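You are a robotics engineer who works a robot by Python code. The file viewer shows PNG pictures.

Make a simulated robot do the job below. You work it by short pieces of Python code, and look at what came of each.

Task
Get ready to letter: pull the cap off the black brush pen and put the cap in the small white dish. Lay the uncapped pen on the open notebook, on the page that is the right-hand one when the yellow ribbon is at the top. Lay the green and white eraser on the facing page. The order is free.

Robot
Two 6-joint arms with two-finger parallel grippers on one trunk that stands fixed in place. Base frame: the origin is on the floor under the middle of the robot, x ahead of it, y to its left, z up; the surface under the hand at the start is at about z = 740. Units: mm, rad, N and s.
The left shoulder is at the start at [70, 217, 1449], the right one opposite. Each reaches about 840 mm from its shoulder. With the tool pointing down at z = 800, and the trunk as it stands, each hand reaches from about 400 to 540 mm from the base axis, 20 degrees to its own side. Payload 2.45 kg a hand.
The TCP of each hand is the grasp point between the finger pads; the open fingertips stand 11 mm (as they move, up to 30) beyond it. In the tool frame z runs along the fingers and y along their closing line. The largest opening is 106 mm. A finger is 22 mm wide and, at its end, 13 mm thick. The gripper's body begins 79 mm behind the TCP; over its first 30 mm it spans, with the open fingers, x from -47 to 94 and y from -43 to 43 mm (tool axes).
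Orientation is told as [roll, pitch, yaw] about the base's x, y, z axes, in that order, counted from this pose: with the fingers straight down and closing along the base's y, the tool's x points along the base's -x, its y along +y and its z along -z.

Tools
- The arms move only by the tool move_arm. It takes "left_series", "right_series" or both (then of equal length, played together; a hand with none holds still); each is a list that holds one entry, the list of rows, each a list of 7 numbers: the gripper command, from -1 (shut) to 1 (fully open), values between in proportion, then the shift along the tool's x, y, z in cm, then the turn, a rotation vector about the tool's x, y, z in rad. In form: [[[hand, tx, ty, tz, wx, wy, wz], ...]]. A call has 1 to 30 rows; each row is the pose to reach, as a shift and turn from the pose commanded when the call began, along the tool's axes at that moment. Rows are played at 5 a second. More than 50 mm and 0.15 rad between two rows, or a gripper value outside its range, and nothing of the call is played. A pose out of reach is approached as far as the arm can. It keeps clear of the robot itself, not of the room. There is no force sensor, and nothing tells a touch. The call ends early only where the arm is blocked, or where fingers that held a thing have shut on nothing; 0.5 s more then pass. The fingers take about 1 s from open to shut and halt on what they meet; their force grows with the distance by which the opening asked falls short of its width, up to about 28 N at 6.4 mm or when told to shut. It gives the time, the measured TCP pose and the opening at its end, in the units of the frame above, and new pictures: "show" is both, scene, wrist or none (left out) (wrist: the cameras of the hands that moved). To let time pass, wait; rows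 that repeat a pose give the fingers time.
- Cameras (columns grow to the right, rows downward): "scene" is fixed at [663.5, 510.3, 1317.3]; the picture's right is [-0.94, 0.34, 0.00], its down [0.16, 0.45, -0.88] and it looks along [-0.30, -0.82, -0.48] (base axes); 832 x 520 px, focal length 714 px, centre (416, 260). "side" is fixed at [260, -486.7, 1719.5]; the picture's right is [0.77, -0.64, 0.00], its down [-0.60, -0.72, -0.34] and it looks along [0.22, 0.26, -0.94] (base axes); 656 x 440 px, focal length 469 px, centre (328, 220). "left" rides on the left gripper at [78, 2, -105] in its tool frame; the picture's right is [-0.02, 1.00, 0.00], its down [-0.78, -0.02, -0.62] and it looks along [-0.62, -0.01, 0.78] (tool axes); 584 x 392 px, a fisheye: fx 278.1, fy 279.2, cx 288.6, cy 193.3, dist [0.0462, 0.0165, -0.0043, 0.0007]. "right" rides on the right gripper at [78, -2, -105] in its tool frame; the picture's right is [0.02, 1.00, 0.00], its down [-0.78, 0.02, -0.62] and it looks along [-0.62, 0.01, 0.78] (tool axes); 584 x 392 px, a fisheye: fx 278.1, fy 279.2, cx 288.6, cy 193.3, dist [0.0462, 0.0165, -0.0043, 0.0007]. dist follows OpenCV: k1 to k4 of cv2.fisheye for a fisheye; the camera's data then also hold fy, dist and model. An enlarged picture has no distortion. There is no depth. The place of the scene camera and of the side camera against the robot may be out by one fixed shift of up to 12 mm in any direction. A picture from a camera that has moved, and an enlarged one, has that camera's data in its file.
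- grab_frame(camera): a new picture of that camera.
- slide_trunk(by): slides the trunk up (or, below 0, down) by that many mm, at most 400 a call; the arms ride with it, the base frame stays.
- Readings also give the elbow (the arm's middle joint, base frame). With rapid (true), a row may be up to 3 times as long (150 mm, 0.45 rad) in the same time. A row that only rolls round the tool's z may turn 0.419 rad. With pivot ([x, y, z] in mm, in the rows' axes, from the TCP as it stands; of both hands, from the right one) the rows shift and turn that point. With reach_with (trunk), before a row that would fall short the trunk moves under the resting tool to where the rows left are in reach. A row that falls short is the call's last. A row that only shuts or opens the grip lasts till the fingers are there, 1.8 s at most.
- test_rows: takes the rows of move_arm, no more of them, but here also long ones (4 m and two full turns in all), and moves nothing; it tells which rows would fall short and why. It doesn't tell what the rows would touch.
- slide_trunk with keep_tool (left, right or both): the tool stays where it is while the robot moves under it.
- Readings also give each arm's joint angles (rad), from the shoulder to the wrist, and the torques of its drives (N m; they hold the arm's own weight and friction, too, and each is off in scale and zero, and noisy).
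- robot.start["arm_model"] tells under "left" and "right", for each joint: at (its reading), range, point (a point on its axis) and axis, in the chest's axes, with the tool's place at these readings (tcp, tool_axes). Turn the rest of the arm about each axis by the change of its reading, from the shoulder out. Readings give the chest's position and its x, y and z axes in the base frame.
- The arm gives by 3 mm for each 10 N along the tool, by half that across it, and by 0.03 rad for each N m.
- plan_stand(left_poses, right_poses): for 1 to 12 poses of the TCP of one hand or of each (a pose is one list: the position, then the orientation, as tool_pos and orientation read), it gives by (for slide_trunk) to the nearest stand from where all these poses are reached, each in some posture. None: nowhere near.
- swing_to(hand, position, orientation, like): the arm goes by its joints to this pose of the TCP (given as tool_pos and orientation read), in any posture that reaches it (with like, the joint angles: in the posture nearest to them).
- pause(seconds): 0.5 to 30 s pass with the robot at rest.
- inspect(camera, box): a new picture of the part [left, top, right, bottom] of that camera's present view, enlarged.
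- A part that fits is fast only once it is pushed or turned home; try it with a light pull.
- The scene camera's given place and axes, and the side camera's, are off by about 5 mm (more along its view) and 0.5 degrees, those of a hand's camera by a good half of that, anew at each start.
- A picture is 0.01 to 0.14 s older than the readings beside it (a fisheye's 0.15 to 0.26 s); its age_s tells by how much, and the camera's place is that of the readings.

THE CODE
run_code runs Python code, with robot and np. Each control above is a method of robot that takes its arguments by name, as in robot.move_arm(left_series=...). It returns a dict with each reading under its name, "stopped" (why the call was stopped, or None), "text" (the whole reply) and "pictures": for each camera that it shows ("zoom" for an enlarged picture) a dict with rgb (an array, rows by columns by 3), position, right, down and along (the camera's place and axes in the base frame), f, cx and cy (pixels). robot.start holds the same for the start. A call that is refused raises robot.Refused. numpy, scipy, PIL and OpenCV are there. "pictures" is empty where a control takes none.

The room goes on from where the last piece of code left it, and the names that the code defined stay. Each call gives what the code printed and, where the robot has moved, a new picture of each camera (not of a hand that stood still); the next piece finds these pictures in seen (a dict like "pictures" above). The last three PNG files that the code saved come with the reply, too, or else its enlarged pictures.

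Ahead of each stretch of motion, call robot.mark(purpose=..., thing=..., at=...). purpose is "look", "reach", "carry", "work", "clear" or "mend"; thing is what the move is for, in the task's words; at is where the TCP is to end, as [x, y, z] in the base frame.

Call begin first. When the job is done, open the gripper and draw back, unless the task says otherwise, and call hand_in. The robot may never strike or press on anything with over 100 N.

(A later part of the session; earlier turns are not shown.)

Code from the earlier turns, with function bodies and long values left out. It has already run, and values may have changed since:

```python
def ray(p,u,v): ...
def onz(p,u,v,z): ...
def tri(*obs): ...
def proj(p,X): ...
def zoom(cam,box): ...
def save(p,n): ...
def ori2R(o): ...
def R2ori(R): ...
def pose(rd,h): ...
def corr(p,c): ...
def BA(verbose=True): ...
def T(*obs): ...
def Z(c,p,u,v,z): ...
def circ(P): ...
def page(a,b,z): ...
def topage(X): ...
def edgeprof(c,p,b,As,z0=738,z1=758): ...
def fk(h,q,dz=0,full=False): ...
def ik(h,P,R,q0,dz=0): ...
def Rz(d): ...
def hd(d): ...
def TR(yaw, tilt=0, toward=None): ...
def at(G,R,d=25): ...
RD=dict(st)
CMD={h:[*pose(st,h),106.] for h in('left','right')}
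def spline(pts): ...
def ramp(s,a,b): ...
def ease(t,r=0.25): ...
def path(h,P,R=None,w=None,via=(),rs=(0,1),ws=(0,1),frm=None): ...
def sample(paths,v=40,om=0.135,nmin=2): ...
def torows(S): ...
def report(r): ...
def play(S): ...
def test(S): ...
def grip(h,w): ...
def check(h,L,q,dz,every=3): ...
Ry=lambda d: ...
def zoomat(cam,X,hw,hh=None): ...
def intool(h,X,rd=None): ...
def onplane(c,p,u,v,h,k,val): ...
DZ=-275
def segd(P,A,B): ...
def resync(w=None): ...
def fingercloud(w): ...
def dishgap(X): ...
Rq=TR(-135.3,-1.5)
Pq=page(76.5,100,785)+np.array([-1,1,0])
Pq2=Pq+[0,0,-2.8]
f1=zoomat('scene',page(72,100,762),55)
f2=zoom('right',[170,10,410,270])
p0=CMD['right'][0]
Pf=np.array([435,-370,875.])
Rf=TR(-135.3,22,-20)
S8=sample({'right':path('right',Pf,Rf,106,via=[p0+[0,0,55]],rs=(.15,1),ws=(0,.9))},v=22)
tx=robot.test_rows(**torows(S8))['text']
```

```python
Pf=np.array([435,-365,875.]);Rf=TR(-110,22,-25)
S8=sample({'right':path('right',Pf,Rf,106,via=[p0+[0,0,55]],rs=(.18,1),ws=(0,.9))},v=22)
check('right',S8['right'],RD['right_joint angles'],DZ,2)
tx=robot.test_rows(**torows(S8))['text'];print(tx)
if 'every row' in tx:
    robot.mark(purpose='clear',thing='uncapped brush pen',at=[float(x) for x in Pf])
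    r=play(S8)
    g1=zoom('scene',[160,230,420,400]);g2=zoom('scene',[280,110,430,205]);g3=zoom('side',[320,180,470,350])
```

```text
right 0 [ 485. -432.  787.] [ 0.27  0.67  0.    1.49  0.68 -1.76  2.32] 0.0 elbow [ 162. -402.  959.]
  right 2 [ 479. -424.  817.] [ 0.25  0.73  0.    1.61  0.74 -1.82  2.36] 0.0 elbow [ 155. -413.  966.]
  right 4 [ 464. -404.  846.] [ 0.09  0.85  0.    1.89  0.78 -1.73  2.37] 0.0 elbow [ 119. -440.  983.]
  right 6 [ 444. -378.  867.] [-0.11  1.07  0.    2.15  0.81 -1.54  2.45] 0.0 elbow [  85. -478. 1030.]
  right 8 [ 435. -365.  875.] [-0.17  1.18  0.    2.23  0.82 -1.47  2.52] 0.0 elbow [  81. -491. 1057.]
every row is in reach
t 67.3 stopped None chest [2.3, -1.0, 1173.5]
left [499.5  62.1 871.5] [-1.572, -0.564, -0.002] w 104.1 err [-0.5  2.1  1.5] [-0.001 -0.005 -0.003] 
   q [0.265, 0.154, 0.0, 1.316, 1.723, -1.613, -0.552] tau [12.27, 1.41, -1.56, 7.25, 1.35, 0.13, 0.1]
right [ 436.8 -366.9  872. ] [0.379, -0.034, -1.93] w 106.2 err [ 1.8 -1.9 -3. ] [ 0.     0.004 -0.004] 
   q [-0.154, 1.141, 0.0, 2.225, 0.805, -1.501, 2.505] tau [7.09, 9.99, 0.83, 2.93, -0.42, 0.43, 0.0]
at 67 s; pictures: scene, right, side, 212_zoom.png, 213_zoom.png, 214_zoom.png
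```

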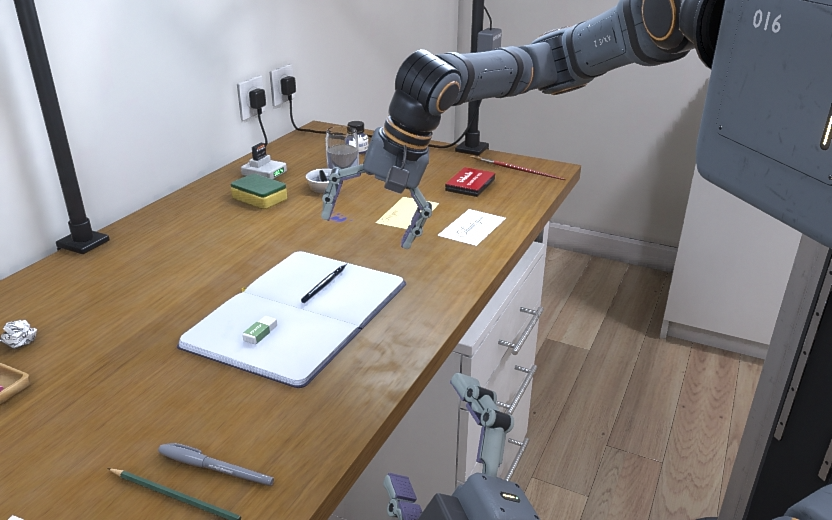

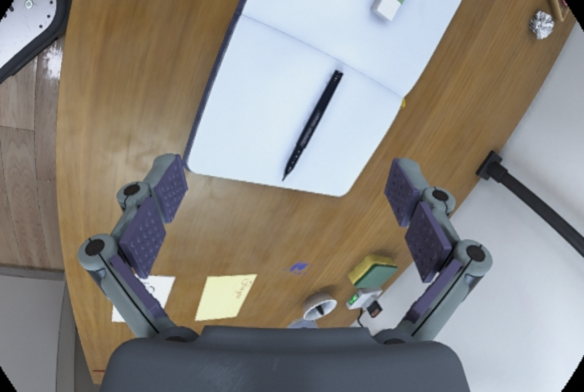

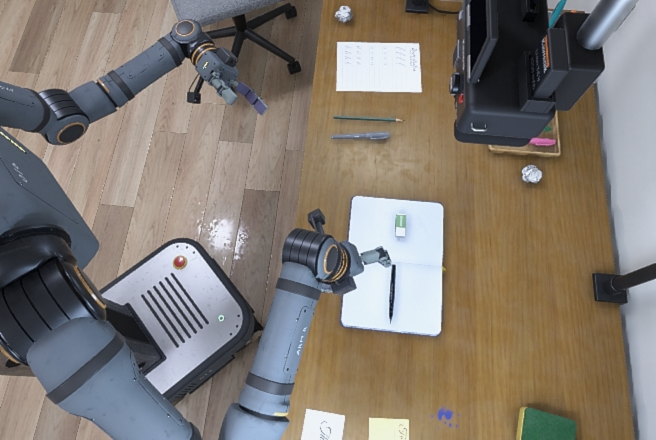

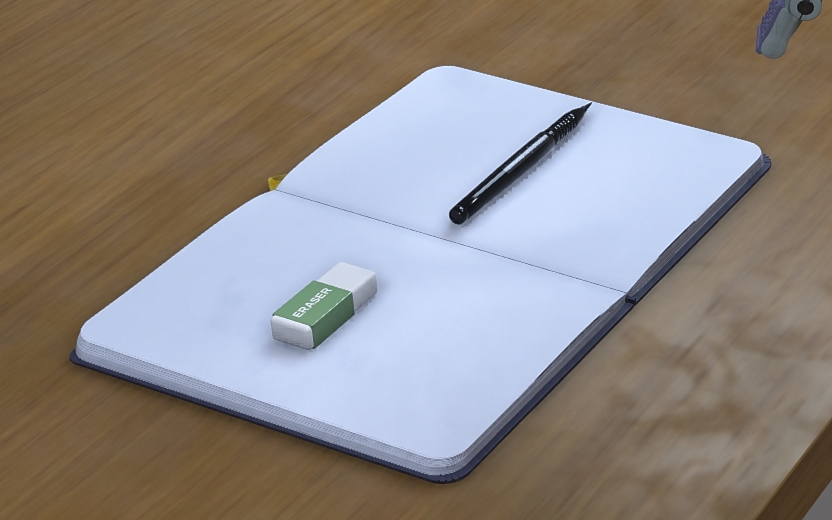

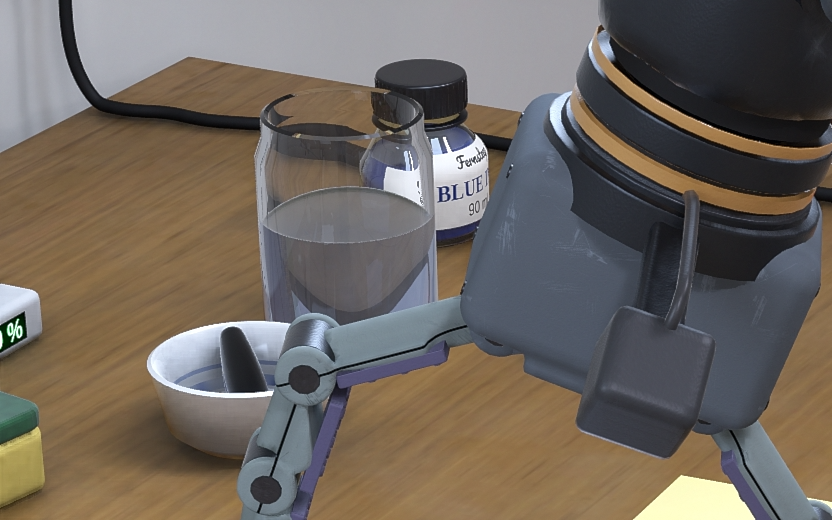

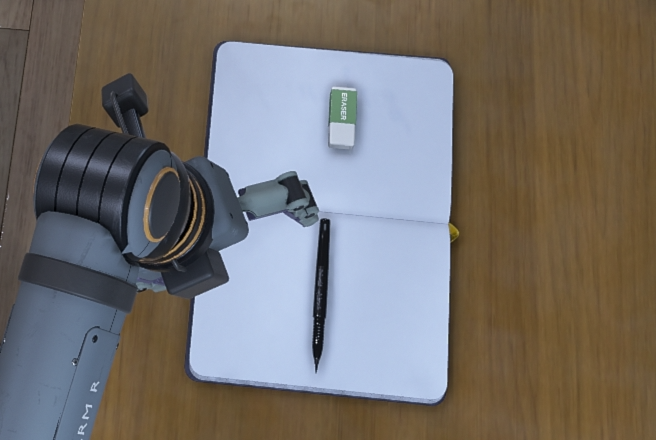

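```python
import time
time.sleep(2.5)
g4=zoom('scene',[160,230,420,400]);g5=zoom('right',[290,280,350,328])
def blob(p):
    m=p['rgb'][112:235,430:590].max(2)<60;return np.argwhere(m).mean(0)
print(blob(g1),blob(g4))
print('tail',topage(T(('scene',g1,457,215),('side',g3,325,219))[0]),'nib',topage(T(('scene',g1,591,102),('side',g3,316,373))[0]),'tail at release',topage(Z('scene',f1,254,438,756)),topage(Z('scene',g1,457,215,756)))
```

```text
[58.084 80.945] [58.001 81.059]
tail [  8.73   99.139 754.337] nib [133.044  98.899 753.864] tail at release [  5.855  96.625 756.   ] [  6.606  97.41  756.   ]
at 67 s; pictures: 216_zoom.png, 217_zoom.png
```

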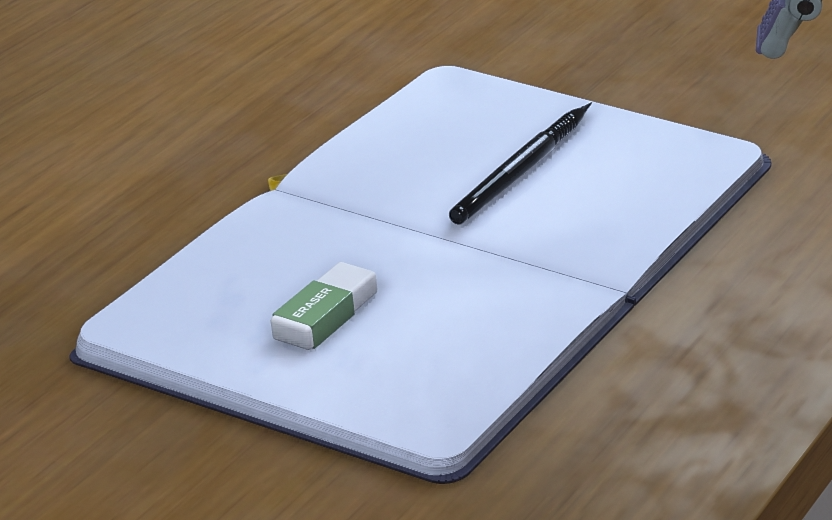

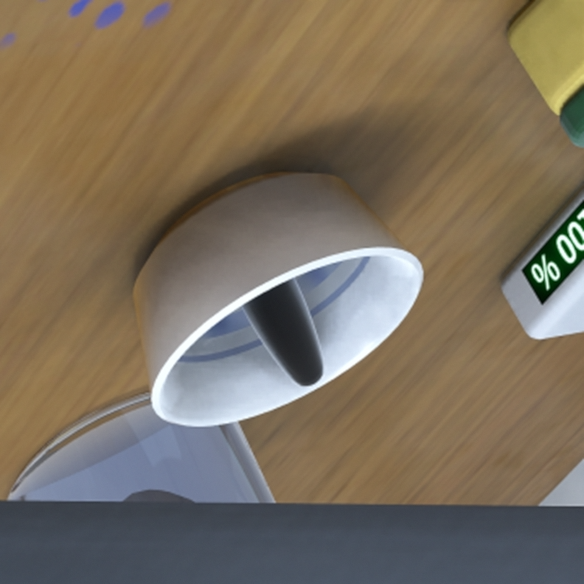

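Request:
hand_in()

```text
Handed in.
```

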